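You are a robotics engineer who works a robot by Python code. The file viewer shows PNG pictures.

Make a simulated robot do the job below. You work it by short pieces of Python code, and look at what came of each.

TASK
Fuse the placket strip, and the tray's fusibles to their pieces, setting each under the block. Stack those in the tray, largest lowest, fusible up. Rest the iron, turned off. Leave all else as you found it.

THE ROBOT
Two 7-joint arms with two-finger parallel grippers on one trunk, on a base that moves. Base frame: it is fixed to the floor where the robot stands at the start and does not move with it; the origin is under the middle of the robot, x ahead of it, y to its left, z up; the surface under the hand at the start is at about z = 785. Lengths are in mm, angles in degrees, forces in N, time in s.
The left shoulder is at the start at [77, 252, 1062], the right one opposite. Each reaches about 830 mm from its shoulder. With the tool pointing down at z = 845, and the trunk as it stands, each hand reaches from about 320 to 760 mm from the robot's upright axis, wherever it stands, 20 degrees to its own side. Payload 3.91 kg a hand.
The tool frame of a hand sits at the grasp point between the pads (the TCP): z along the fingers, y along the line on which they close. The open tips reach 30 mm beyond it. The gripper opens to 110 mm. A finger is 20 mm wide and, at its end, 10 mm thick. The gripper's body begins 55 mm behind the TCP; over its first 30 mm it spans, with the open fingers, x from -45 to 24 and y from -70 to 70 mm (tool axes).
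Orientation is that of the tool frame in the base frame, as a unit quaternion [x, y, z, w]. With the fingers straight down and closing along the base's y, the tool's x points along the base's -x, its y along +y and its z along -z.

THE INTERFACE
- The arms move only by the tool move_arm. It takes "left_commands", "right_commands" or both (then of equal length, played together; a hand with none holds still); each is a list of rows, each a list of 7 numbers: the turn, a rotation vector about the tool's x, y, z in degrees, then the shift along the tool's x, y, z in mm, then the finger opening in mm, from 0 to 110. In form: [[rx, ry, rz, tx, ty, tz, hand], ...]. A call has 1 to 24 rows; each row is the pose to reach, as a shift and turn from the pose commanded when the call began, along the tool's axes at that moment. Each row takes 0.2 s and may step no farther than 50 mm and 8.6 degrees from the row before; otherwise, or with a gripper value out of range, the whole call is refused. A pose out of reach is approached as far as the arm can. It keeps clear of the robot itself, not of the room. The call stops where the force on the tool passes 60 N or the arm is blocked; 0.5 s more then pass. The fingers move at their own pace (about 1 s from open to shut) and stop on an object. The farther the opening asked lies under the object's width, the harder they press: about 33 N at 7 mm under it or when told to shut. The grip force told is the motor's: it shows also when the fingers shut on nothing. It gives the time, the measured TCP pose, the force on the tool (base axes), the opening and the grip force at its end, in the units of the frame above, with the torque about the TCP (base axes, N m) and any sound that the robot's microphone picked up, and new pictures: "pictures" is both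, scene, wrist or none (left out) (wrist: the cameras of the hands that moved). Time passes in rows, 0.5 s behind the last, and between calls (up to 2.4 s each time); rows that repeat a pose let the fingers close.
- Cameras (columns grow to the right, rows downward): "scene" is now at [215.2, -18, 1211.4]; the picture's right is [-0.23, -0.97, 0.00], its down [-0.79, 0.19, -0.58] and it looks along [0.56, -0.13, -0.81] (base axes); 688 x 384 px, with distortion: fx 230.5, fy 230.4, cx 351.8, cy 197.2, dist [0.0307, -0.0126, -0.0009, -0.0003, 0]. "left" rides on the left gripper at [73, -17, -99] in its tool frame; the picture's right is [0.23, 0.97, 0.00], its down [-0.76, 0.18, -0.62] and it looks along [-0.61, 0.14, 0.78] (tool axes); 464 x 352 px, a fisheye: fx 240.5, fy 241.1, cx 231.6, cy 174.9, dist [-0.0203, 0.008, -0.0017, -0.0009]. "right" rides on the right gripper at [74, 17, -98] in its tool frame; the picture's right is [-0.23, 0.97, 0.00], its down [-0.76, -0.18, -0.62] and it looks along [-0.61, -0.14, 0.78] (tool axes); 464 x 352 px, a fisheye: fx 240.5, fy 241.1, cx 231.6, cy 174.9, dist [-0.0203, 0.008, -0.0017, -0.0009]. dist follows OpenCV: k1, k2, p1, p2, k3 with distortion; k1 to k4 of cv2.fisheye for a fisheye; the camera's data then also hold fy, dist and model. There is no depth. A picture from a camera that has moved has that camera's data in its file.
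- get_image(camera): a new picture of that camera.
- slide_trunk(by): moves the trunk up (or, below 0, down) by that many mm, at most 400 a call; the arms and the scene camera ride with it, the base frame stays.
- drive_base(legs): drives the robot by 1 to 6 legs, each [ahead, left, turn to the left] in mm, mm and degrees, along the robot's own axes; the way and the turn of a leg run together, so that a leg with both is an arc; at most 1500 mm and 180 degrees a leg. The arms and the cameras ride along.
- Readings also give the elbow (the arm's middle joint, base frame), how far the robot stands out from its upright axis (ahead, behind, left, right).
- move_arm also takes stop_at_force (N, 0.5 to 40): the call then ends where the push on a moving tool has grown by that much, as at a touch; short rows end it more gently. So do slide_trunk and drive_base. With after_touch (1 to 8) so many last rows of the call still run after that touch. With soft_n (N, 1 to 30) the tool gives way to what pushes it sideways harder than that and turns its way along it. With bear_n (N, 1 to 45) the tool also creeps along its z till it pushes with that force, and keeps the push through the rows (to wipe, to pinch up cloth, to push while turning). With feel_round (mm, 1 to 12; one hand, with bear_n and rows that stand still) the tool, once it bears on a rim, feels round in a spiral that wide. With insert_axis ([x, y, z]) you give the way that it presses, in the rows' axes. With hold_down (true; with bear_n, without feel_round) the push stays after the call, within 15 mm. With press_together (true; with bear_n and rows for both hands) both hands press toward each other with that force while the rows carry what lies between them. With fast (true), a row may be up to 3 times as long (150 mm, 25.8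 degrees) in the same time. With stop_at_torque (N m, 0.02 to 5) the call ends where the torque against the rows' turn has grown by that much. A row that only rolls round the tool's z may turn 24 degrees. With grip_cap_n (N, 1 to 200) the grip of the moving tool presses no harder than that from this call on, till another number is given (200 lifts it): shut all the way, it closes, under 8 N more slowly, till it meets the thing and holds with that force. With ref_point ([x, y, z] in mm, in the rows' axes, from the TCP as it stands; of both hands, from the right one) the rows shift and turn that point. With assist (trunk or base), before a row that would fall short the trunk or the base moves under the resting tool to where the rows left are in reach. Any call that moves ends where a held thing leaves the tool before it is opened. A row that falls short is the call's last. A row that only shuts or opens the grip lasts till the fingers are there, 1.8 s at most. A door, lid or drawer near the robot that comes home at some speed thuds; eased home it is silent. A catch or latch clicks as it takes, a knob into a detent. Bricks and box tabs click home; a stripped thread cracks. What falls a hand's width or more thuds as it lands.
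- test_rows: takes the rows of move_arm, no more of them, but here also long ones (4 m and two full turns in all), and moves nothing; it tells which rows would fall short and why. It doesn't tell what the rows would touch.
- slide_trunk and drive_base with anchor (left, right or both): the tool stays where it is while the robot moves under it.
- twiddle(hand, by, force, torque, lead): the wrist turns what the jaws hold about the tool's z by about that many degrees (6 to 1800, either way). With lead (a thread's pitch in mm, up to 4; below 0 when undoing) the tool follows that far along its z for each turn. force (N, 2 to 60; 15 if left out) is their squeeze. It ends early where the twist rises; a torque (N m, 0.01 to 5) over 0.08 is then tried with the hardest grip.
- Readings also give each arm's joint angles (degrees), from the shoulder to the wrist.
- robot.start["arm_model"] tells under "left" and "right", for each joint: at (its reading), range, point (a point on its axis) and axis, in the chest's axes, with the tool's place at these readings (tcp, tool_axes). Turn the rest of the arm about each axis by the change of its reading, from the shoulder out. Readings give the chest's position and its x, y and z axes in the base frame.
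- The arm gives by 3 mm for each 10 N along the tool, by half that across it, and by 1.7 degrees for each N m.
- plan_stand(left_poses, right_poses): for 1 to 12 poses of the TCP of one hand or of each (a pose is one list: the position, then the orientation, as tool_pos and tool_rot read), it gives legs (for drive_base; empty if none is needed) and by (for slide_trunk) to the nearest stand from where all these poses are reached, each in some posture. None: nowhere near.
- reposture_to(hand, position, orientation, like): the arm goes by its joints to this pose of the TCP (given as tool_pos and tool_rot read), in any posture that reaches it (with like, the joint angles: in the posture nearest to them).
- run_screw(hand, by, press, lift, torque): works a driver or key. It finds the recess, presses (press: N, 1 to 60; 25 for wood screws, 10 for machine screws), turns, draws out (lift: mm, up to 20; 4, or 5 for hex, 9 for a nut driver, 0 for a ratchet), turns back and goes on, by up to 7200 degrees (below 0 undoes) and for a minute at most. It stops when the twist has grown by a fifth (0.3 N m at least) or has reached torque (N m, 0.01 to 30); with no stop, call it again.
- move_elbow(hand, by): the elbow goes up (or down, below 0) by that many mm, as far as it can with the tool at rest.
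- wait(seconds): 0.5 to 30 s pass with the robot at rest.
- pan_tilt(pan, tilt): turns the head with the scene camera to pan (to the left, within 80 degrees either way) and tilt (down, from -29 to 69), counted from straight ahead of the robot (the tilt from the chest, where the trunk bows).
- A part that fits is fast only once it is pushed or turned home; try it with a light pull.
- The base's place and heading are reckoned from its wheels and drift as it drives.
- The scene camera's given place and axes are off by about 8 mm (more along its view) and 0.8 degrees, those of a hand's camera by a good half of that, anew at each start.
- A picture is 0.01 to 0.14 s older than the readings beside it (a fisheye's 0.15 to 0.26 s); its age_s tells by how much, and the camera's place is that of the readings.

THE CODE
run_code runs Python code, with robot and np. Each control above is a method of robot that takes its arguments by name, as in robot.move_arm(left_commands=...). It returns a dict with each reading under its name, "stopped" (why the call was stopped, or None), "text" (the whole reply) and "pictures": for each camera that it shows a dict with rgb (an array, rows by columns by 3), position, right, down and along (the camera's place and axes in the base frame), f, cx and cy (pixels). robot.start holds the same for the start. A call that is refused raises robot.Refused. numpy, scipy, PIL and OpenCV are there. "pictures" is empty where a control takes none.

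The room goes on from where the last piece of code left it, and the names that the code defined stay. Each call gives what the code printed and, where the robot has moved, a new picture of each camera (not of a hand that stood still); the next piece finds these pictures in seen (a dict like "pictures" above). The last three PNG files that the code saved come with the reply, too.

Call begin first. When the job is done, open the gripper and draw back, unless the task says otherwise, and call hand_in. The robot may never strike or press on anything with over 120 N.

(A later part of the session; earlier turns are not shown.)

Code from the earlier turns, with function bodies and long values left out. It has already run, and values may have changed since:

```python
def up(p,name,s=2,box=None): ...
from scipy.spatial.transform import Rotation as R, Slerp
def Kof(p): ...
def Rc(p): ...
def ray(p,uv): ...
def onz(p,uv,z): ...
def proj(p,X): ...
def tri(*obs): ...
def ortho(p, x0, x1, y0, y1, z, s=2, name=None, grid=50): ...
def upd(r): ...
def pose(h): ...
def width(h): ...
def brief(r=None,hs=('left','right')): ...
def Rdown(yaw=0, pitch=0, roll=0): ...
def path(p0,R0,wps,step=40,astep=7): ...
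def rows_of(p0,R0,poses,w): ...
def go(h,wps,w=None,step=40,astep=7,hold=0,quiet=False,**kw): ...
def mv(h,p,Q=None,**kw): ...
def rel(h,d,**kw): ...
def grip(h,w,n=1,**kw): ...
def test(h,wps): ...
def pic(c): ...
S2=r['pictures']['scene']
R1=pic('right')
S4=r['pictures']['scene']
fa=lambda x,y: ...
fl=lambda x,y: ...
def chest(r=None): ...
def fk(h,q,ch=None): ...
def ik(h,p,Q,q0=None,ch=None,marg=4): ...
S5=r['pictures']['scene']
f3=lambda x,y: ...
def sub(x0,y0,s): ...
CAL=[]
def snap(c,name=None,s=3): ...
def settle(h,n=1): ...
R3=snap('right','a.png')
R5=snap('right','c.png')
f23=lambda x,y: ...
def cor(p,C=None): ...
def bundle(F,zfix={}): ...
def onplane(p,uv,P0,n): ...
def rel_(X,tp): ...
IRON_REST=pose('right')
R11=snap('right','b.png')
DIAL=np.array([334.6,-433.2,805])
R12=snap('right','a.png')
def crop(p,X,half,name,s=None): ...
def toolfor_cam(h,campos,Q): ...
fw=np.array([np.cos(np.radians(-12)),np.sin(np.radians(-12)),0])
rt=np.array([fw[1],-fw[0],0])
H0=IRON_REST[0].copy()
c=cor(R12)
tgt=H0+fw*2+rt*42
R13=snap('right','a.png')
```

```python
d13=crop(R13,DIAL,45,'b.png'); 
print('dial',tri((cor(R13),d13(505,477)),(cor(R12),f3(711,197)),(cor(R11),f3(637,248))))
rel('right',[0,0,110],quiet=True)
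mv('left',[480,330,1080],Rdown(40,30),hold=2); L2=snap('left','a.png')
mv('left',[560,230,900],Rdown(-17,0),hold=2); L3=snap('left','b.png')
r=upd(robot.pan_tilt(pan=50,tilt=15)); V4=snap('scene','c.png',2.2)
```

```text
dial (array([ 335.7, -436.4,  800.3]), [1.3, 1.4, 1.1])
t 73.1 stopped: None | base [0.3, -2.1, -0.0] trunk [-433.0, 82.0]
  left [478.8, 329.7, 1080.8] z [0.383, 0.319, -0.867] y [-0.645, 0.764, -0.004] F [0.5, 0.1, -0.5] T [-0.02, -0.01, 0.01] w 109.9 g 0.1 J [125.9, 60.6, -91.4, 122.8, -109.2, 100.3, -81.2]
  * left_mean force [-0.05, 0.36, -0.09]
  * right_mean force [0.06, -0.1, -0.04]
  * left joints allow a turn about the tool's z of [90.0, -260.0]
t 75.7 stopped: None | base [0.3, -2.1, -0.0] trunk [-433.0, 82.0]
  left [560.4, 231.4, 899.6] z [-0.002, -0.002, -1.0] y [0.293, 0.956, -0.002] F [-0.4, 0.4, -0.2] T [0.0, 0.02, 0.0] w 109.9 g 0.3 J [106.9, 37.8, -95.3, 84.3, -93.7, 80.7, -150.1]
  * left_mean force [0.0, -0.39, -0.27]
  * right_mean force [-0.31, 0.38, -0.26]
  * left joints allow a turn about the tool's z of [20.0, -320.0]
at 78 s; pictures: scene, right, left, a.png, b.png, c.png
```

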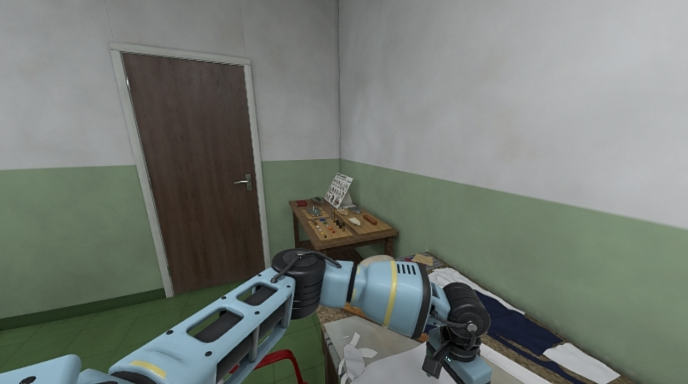

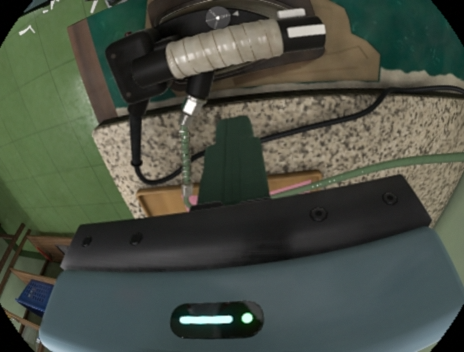

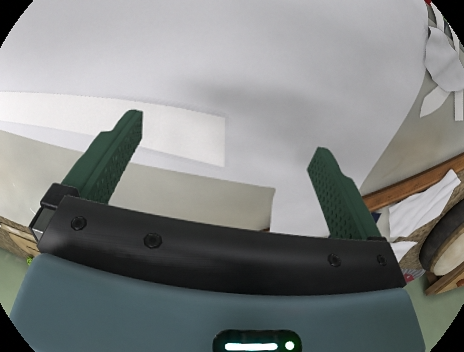

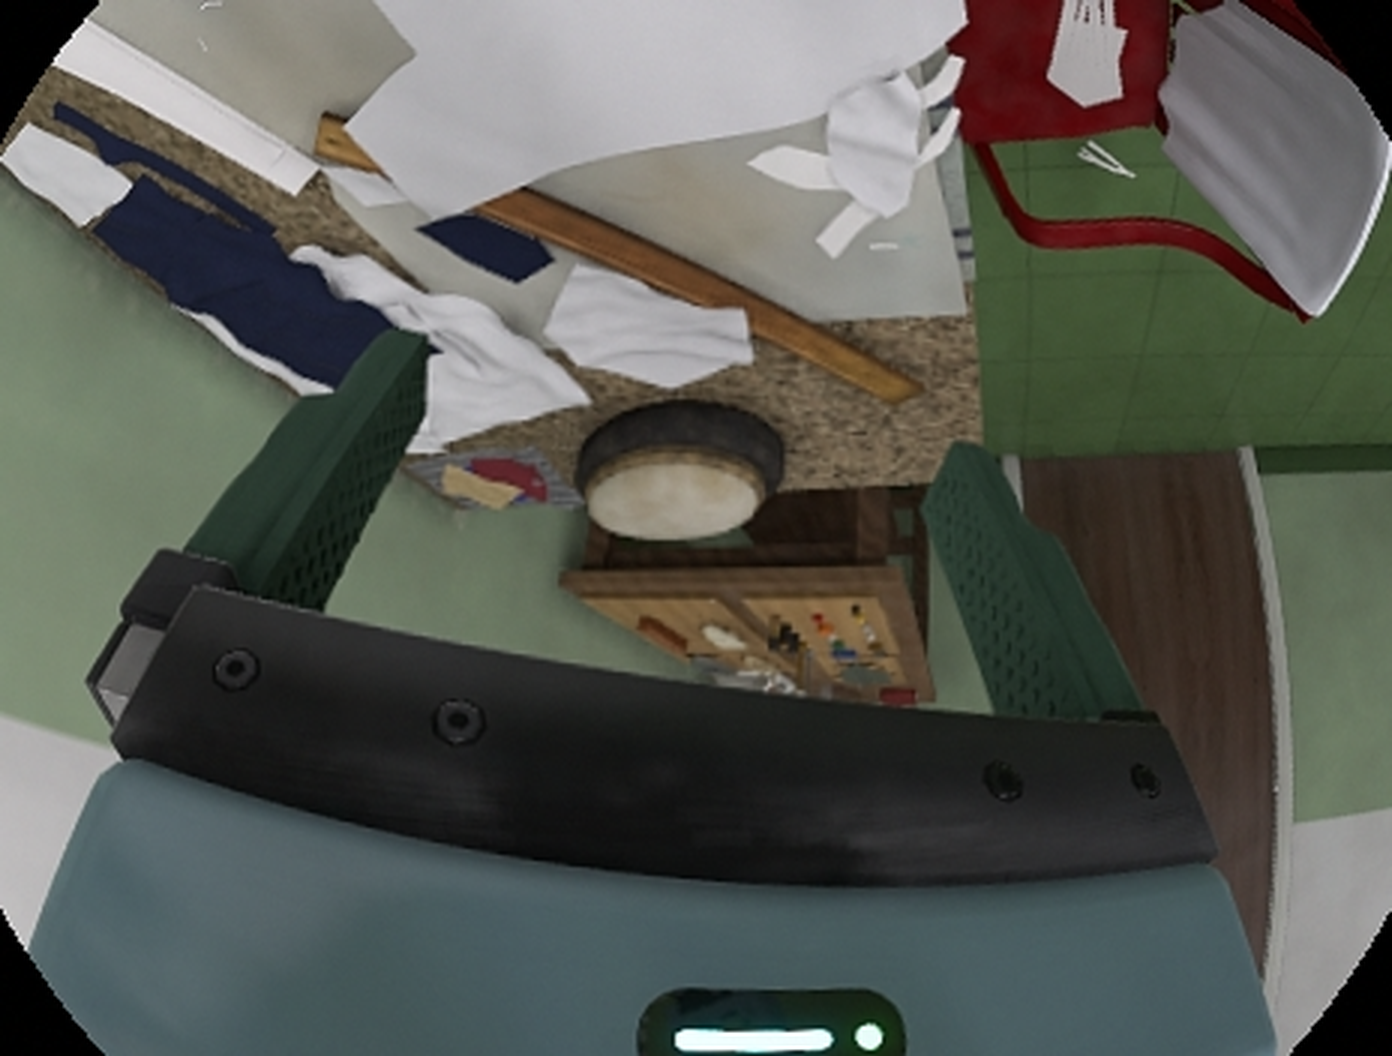

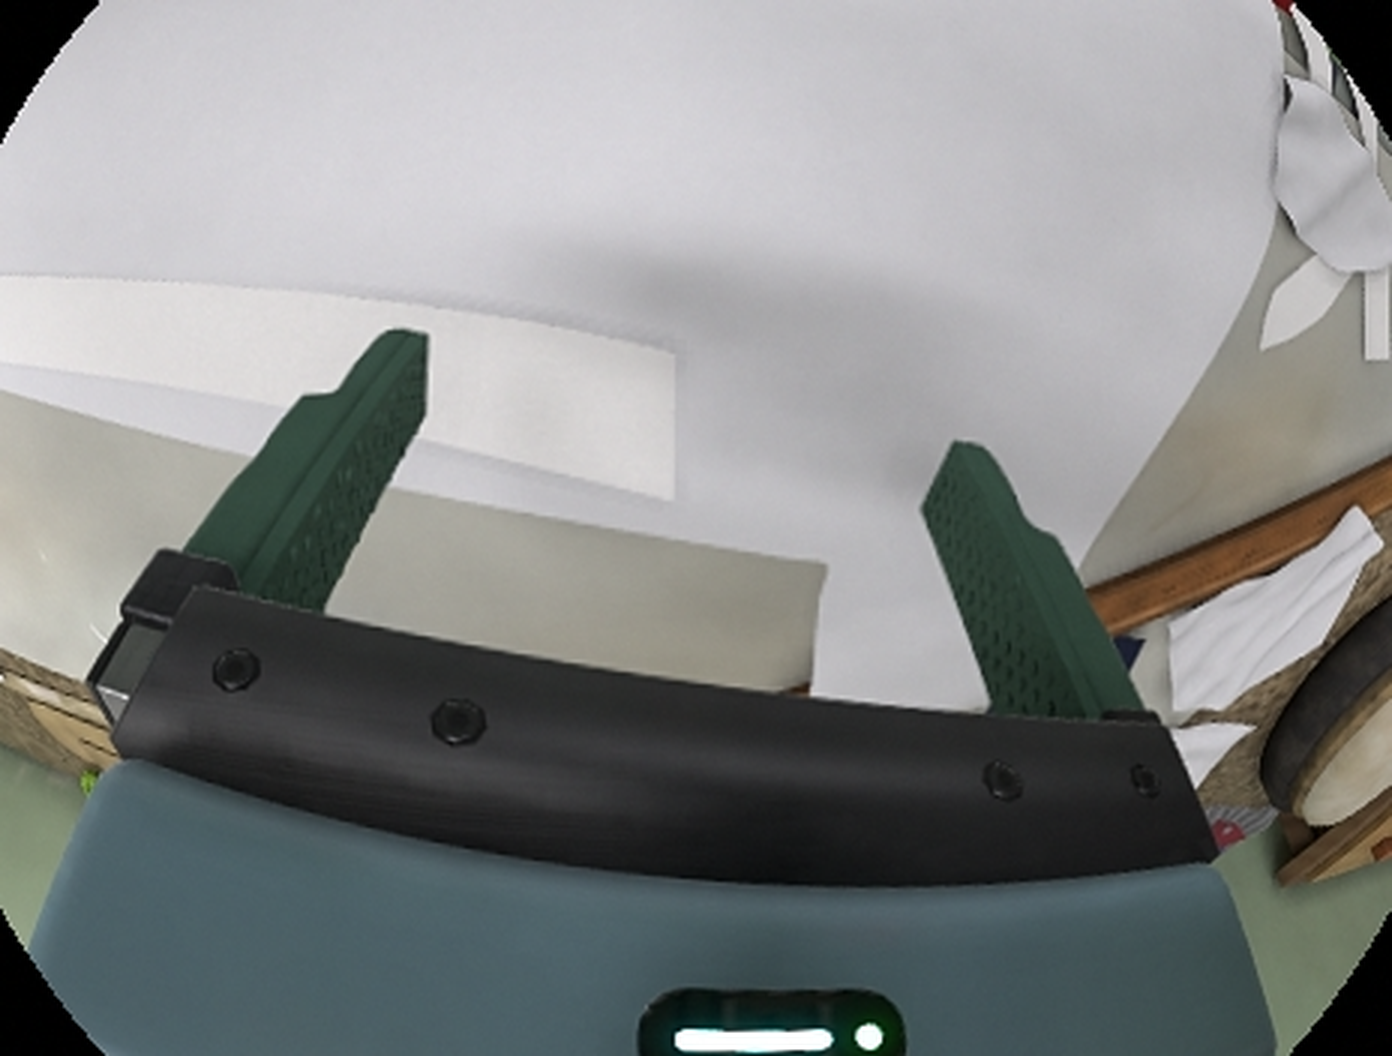

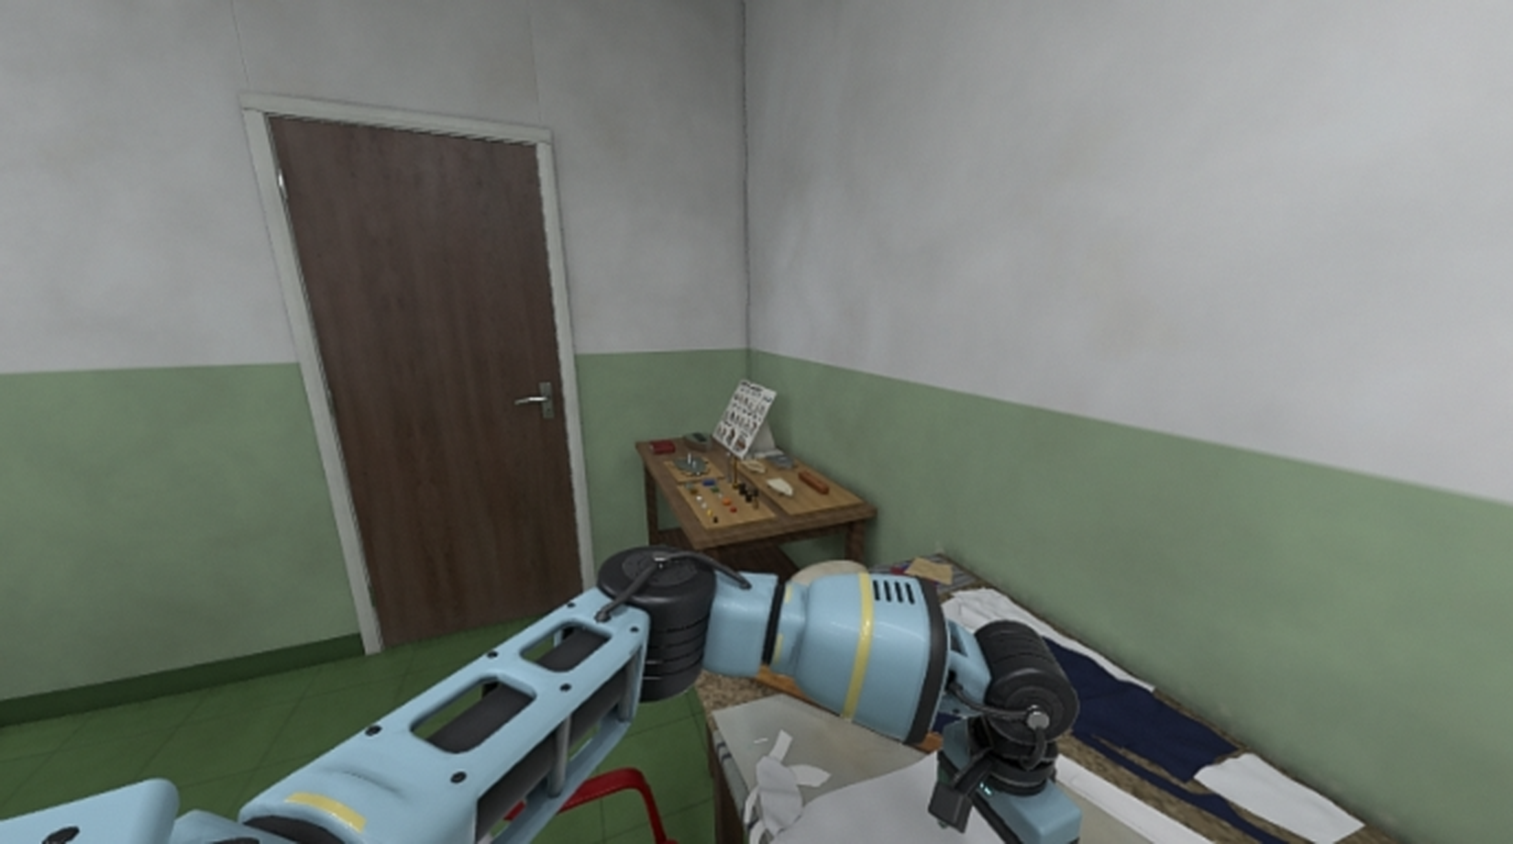

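```python
TH=-17.0
Rt=R.from_euler('z',TH,degrees=True)
def T(X): return Rt.inv().apply(np.array(X,float))
print('counter corner',tri((cor(R12),f3(301,487)),(cor(R13),f3(176,515))), T(onz(cor(R12),f3(301,487),757)))
print('stand corner',tri((cor(R12),f3(208,160)),(cor(R13),f3(61,120)),(cor(R11),f3(624,582)),(cor(R3),f3(340,345))))
for uv in ((315,10),(250,280),(232,500)): print('counter front',T(onz(cor(R1),f3(*uv),757)))
for uv in ((325,145),(793,313)): print('tray',T(onz(cor(R1),f3(*uv),772)))
print('table front',T(onz(cor(S5),f23(1140,850),786)),T(onz(cor(S5),f23(60,745),786)))
print('dresser', tri((cor(S4),f23(1420,398)),(cor(S2),f23(1535,158))))
ortho(cor(R1),-1200,500,-1900,0,0,0.7,'a.png',grid=100)
up(R1,'b.png',3)
mv('left',[430,330,1000],Rdown(0,0),quiet=True)
r=upd(robot.pan_tilt(pan=-80,tilt=10)); V5=snap('scene','c.png',2.2)
```

```text
counter corner (array([  80.8, -484.1,  755.9]), [0.4, 0.4]) [ 219.7 -439.1  757. ]
stand corner (array([ 130.7, -314.4,  726.4]), [2.9, 1.1, 0.5, 2.3])
counter front [ 214. -489.  757.]
counter front [ 213.9 -685.   757. ]
counter front [ 215.4 -887.8  757. ]
tray [ 260.1 -571.2  772. ]
tray [ 574.4 -566.6  772. ]
table front [ 295.3 -245.3  786. ] [303.4 767.2 786. ]
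dresser (array([-3020.6, -7940.1,  -664.7]), [64.5, 64.5])
at 81 s; pictures: scene, left, a.png, b.png, c.png
```

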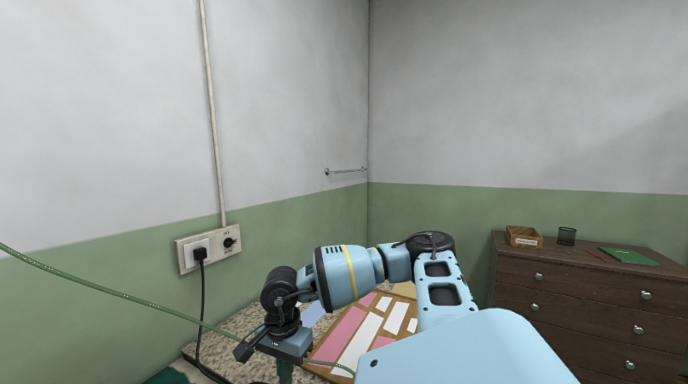

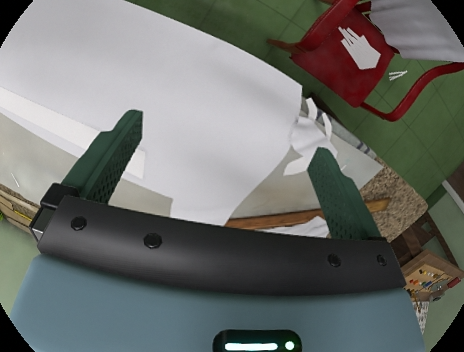

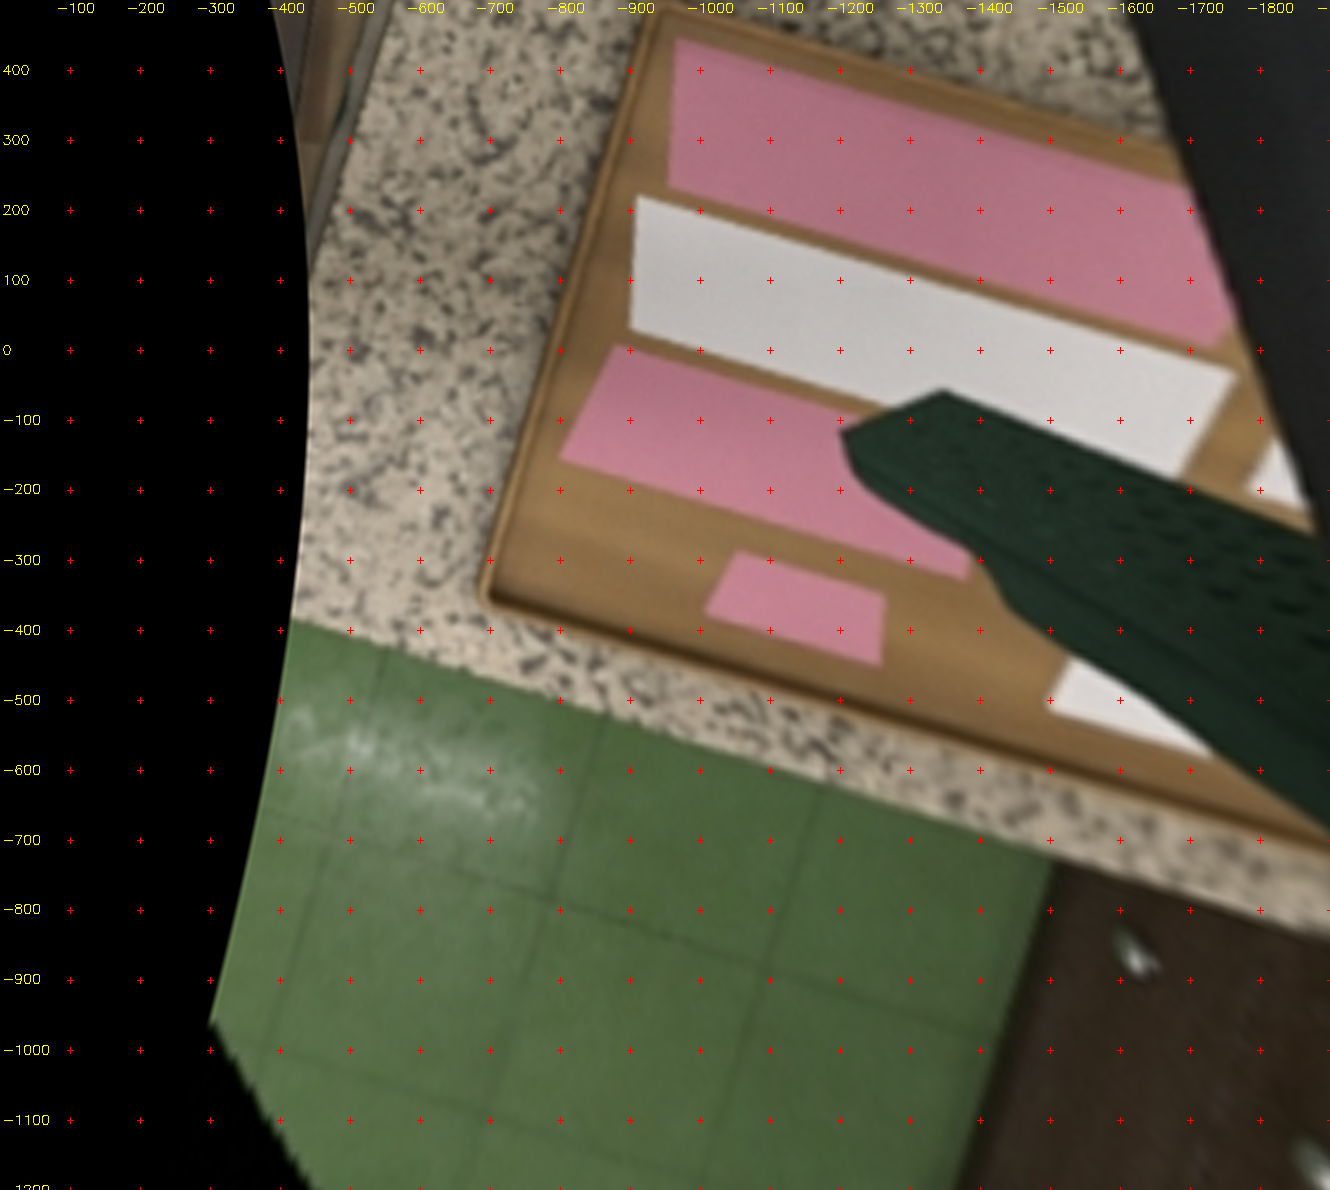

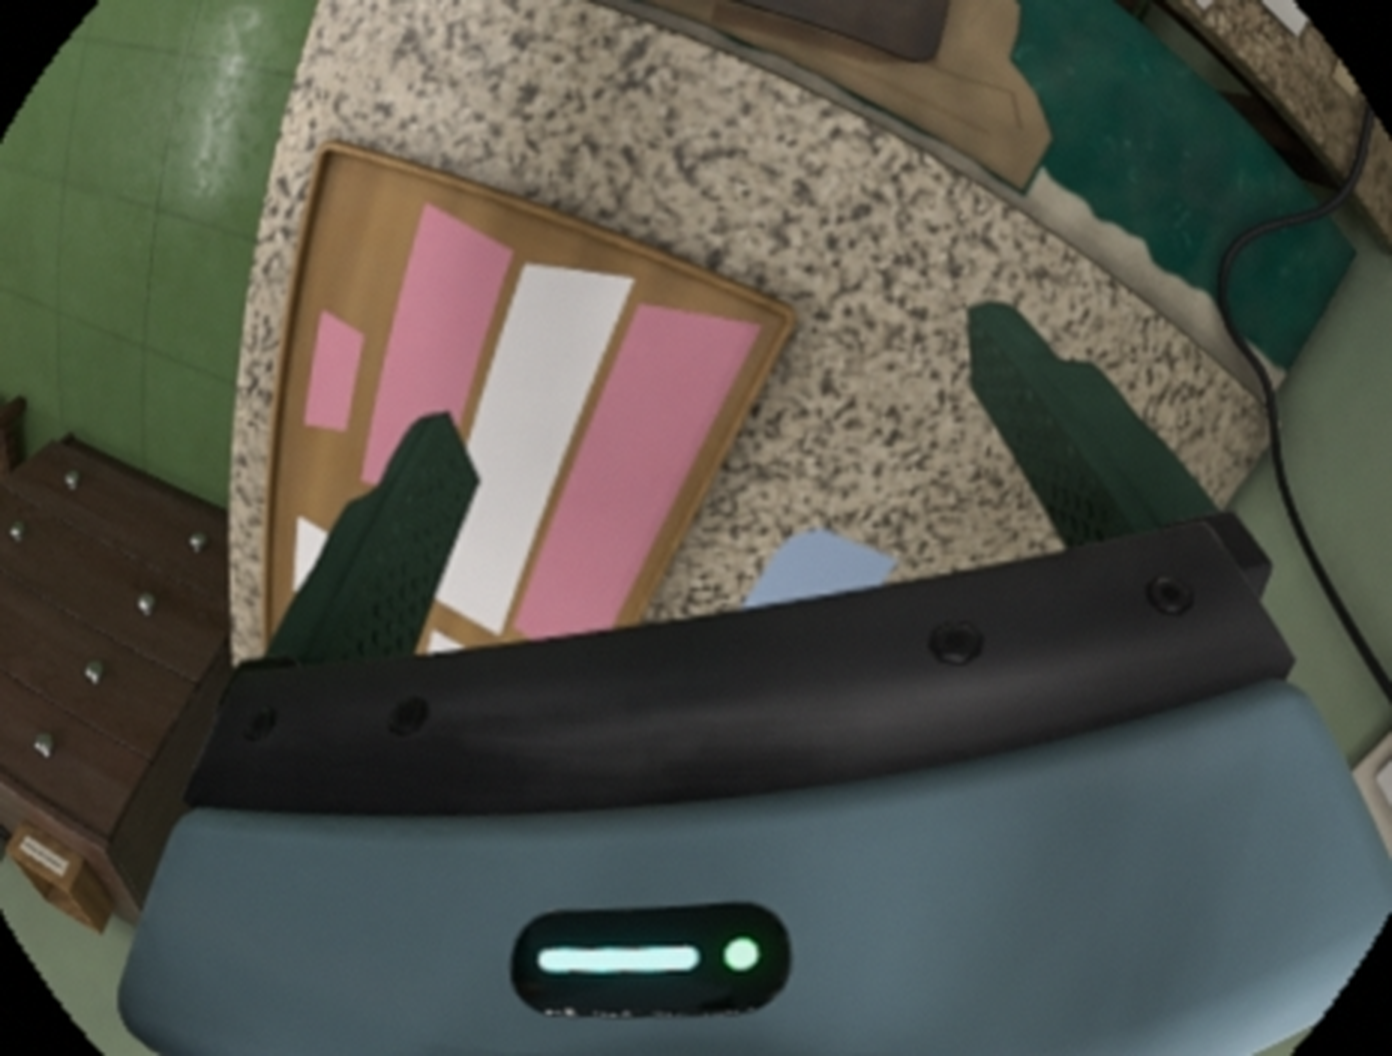

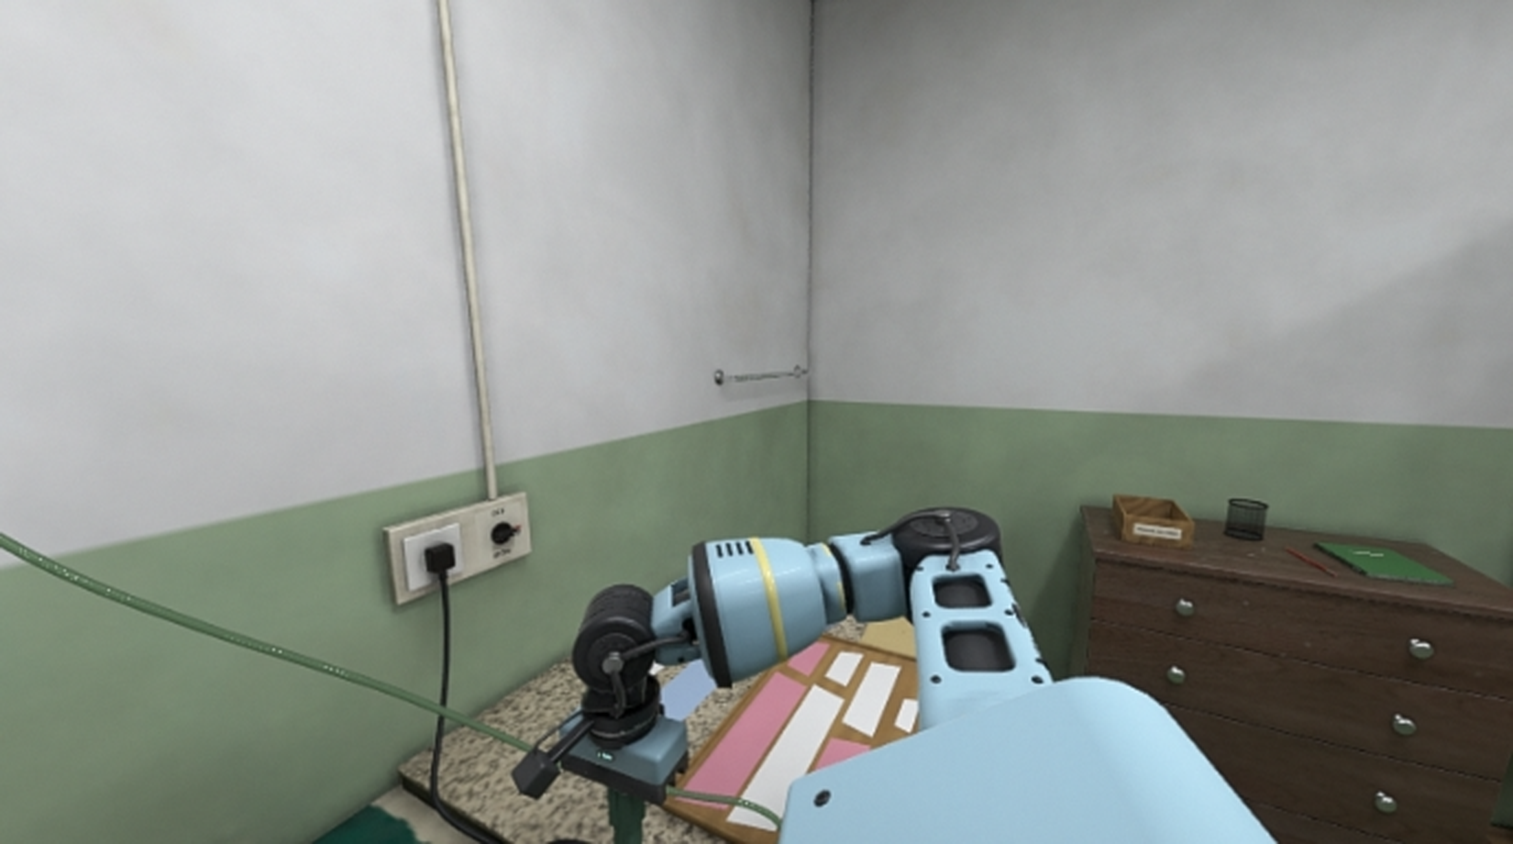

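```python
mv('right',[380,-350,1060],Rdown(-60),w=100,quiet=True)
mv('left',[420,330,1060],Rdown(0),quiet=True)
r=upd(robot.drive_base(legs=[[-220,40,0],[0,0,-17]])); brief(r); print(r['stands out'])
r=upd(robot.pan_tilt(pan=-20,tilt=40)); V6=snap('scene','c.png',2.2)
snap('right','a.png'); snap('left','b.png')
```

```text
t 86.9 stopped: None | base [-223.6, 42.1, -16.7] trunk [-430.0, 84.0]
  left [271.5, 234.9, 1059.4] z [-0.001, -0.004, -1.0] y [0.285, 0.959, -0.004] F [0.2, 0.0, 0.3] T [0.01, 0.0, -0.02] w 109.9 g 0.1 J [126.2, 67.4, -90.7, 117.9, -80.3, 97.3, -128.7]
  right [35.1, -401.3, 1065.3] z [0.004, -0.001, -1.0] y [0.973, 0.229, 0.004] F [-0.3, 0.9, 0.3] T [0.01, -0.01, 0.03] w 99.9 g 0.1 J [97.0, 72.5, -54.7, 125.7, -82.6, 108.5, -67.0]
[473.0, 280.0, 616.0, 636.0]
at 89 s; pictures: scene, right, left, c.png, a.png, b.png
```

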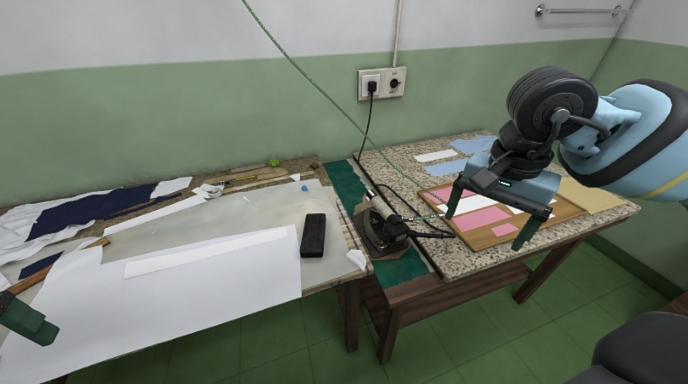

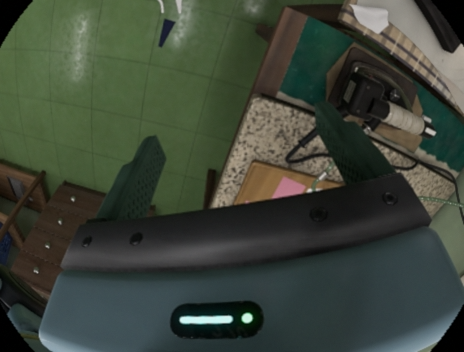

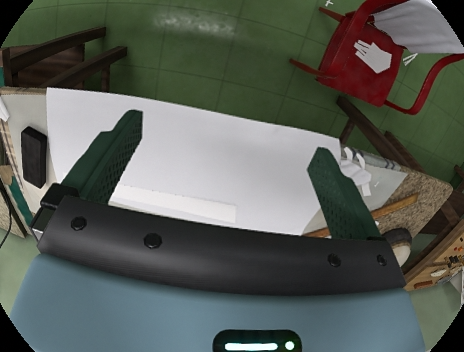

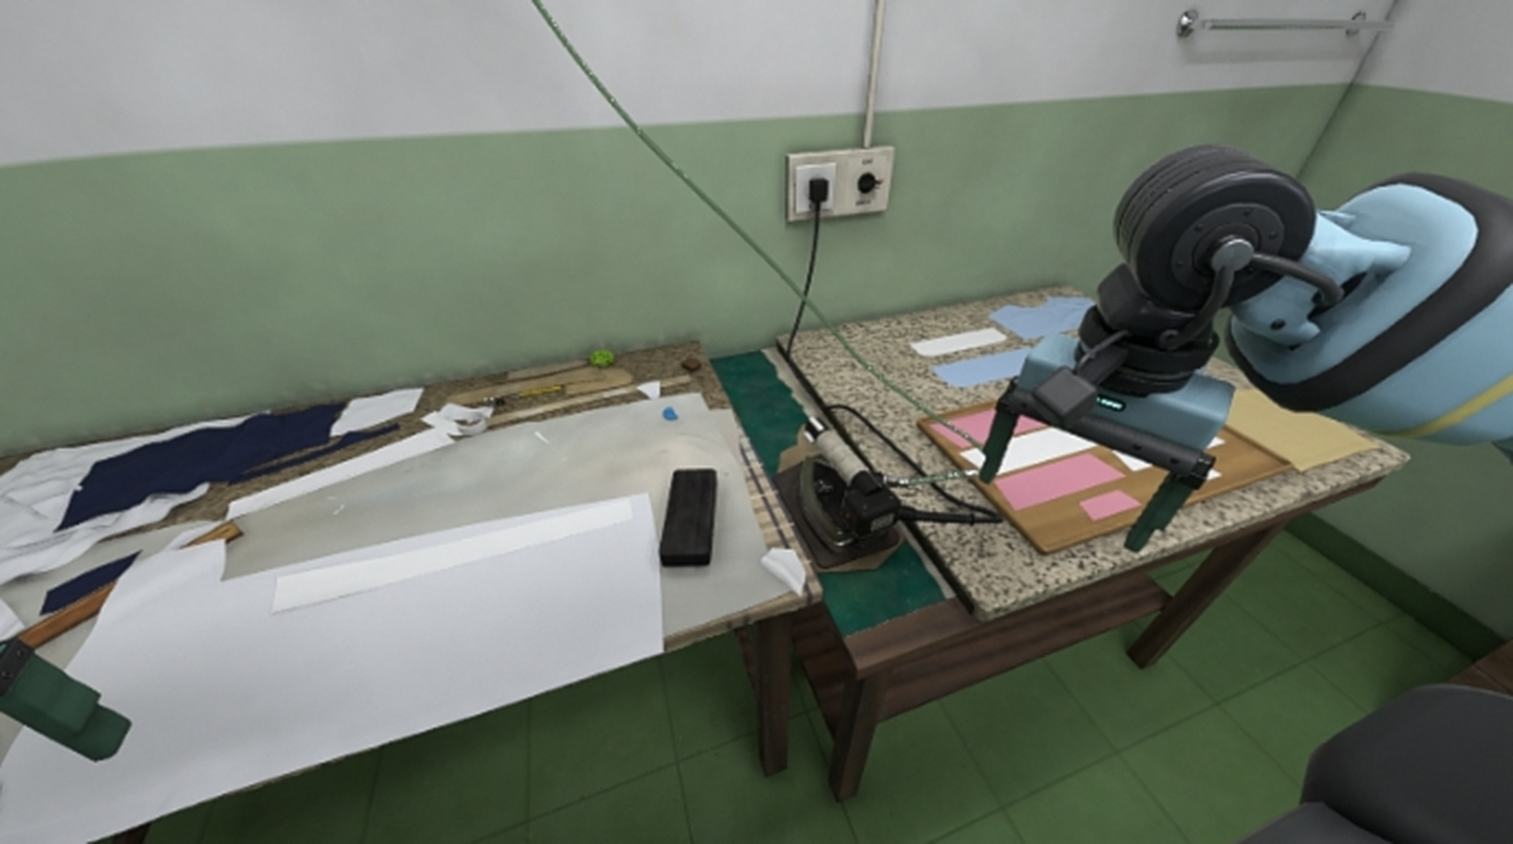

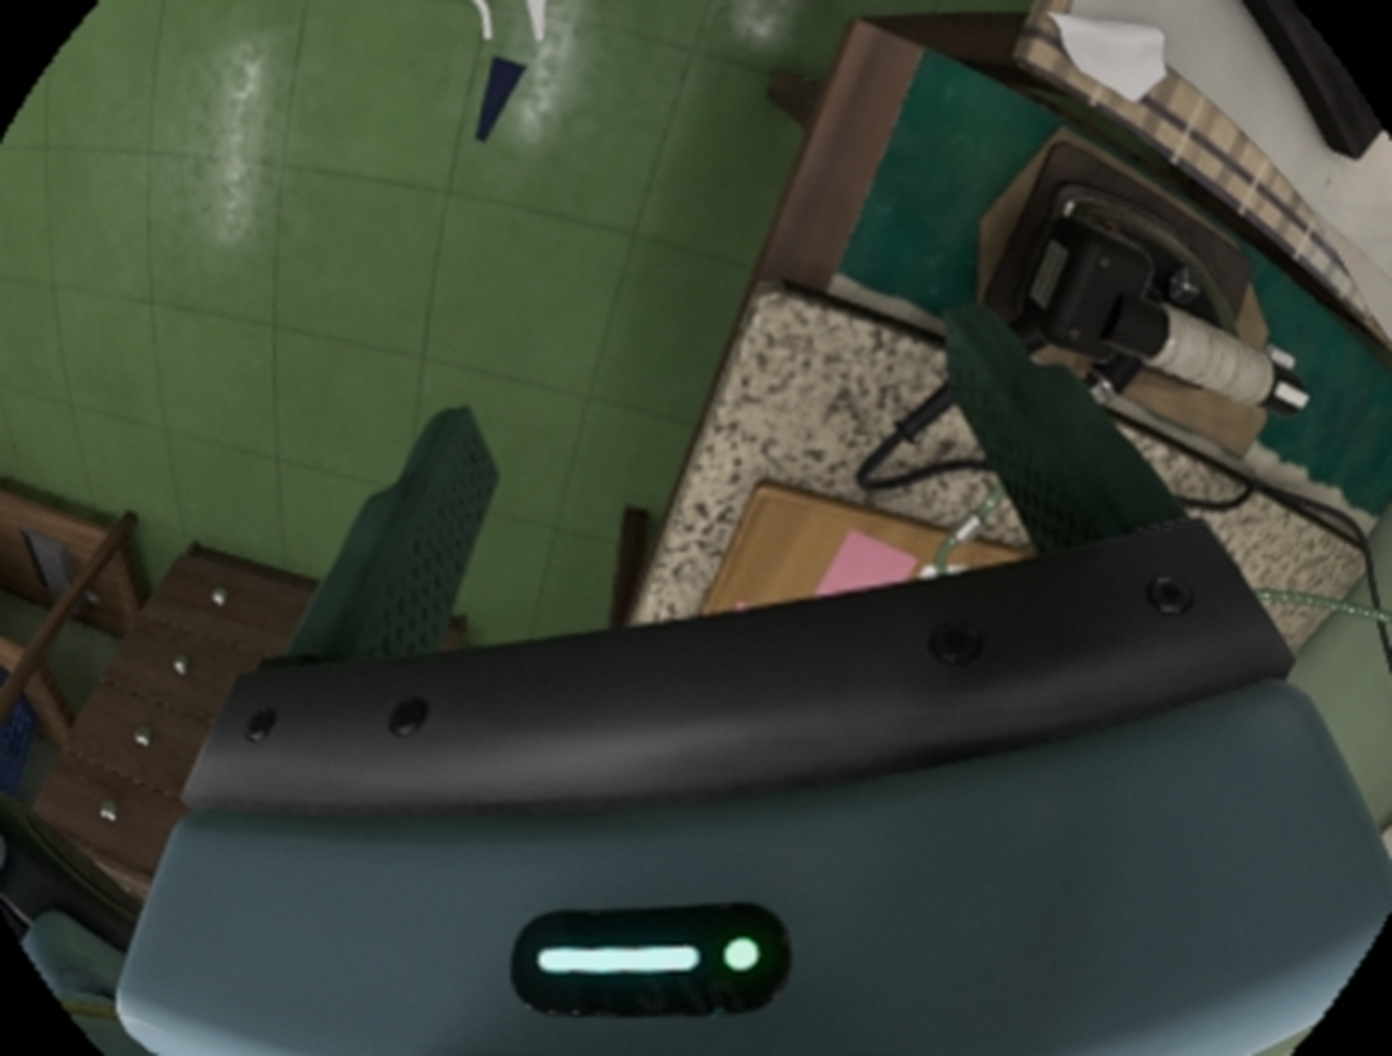

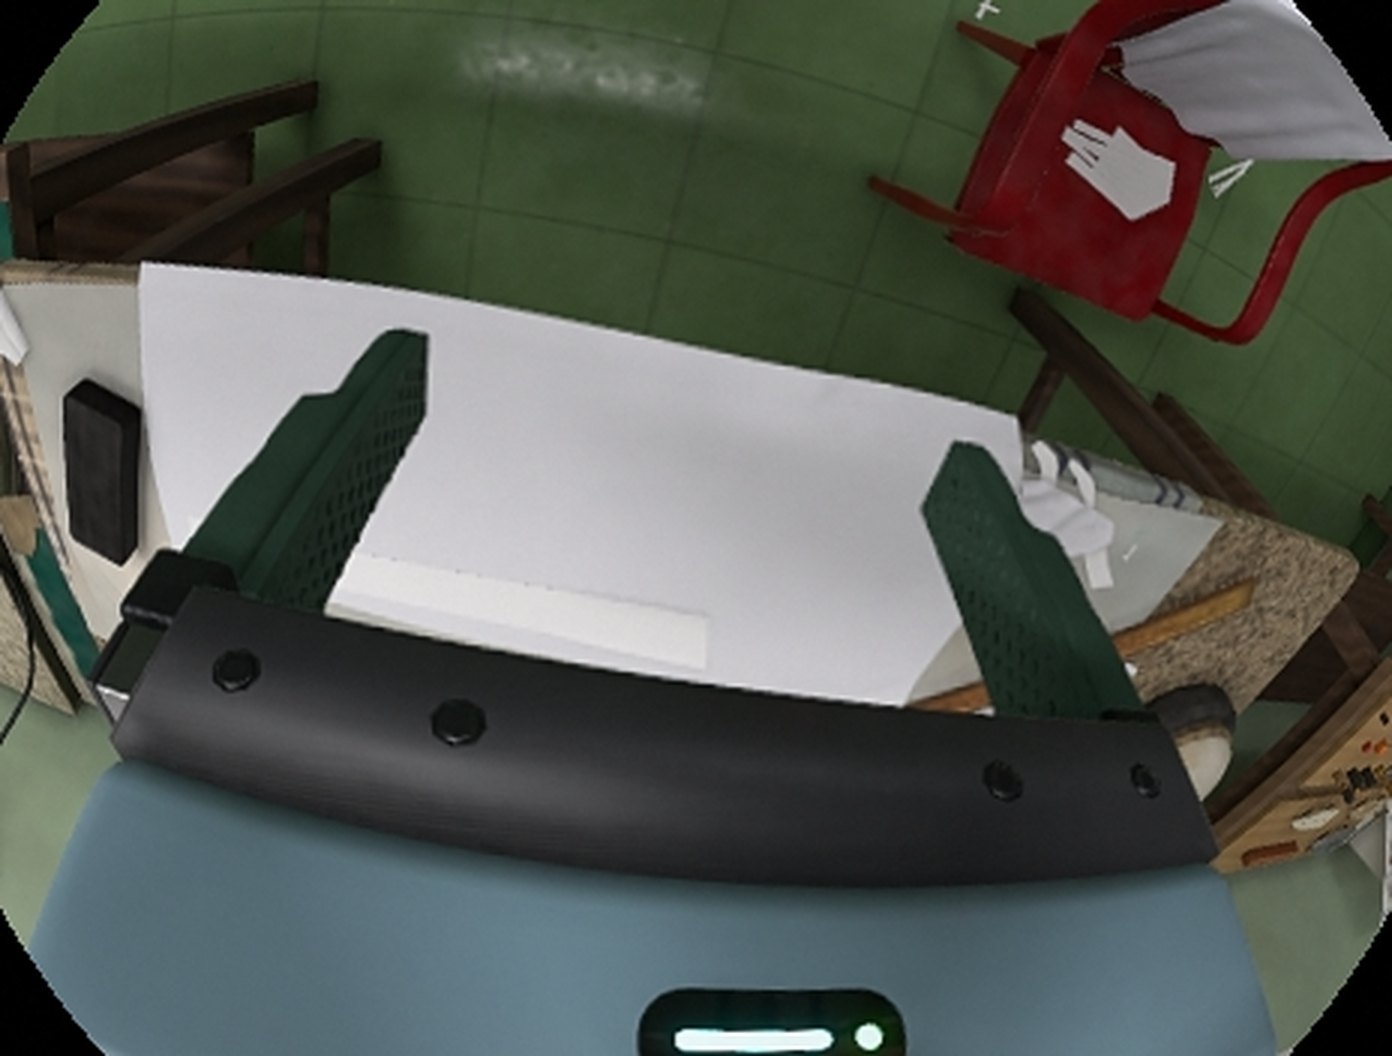

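```python
RV=CAL[-2]
print(tri((cor(RV),f3(1052,272)),(cor(R5),f3(14,345))))
LAB=H0-fw*106-rt*8; LAB[2]=826
Q=Rdown(-12,45); tp=toolfor_cam('right',LAB-fw*125+[0,0,105],Q); print(tp)
test('right',[([120,-420,1000],Rdown(-12,30)),(tp,Q)])
test('left',[([200,150,1000],Rdown(120,0))])
```

```text
(array([ 350.1, -377.5,  934.5]), [171.5, 171.5])
[ 222.2 -449.4  914. ]
every row is in reach
every row is in reach
at 89 s; pictures: scene
```

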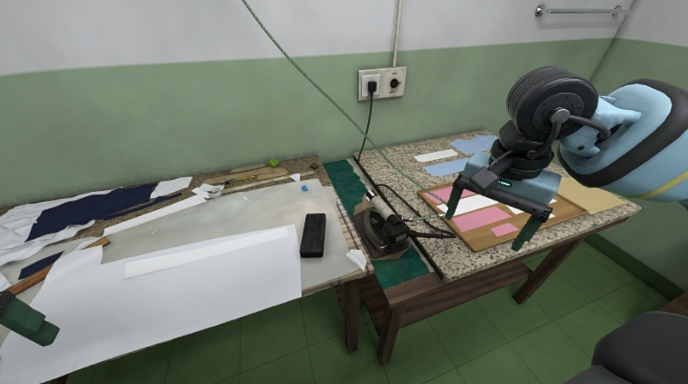

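```python
go('right',[([120,-420,1000],Rdown(-12,30)),(tp,Q)],hold=2)
R14=snap('right','a.png'); crop(R14,LAB,55,'b.png')
mv('left',[230,60,1020],Rdown(150,0),hold=2); L4=snap('left','c.png')
```

```text
t 92.2 stopped: None | base [-223.6, 42.1, -16.7] trunk [-430.0, 84.0]
  right [225.3, -452.9, 911.1] z [0.687, -0.151, -0.71] y [0.212, 0.977, -0.003] F [0.3, 1.0, 0.3] T [0.02, 0.0, -0.02] w 99.9 g 0.1 J [76.4, 64.2, -65.9, 110.1, -141.2, 53.3, -129.0]
  * left_mean force [-0.25, 0.08, 0.07]
  * right_mean force [0.81, -0.06, -0.98]
  * right joints allow a turn about the tool's z of [360.0, -50.0]
t 97.8 stopped: None | base [-223.6, 42.1, -16.7] trunk [-430.0, 84.0]
  left [230.1, 59.5, 1018.8] z [-0.001, 0.002, -1.0] y [-0.499, -0.867, -0.001] F [0.3, -0.3, -0.1] T [0.0, -0.01, -0.01] w 109.9 g 0.1 J [125.4, 39.1, -97.8, 115.5, -81.4, 86.0, 62.2]
  * left_mean force [-0.22, 0.05, -0.18]
  * right_mean force [0.02, -0.35, 0.04]
  * left joints allow a turn about the tool's z of [230.0, -110.0]
at 98 s; pictures: scene, right, left, a.png, b.png, c.png
```

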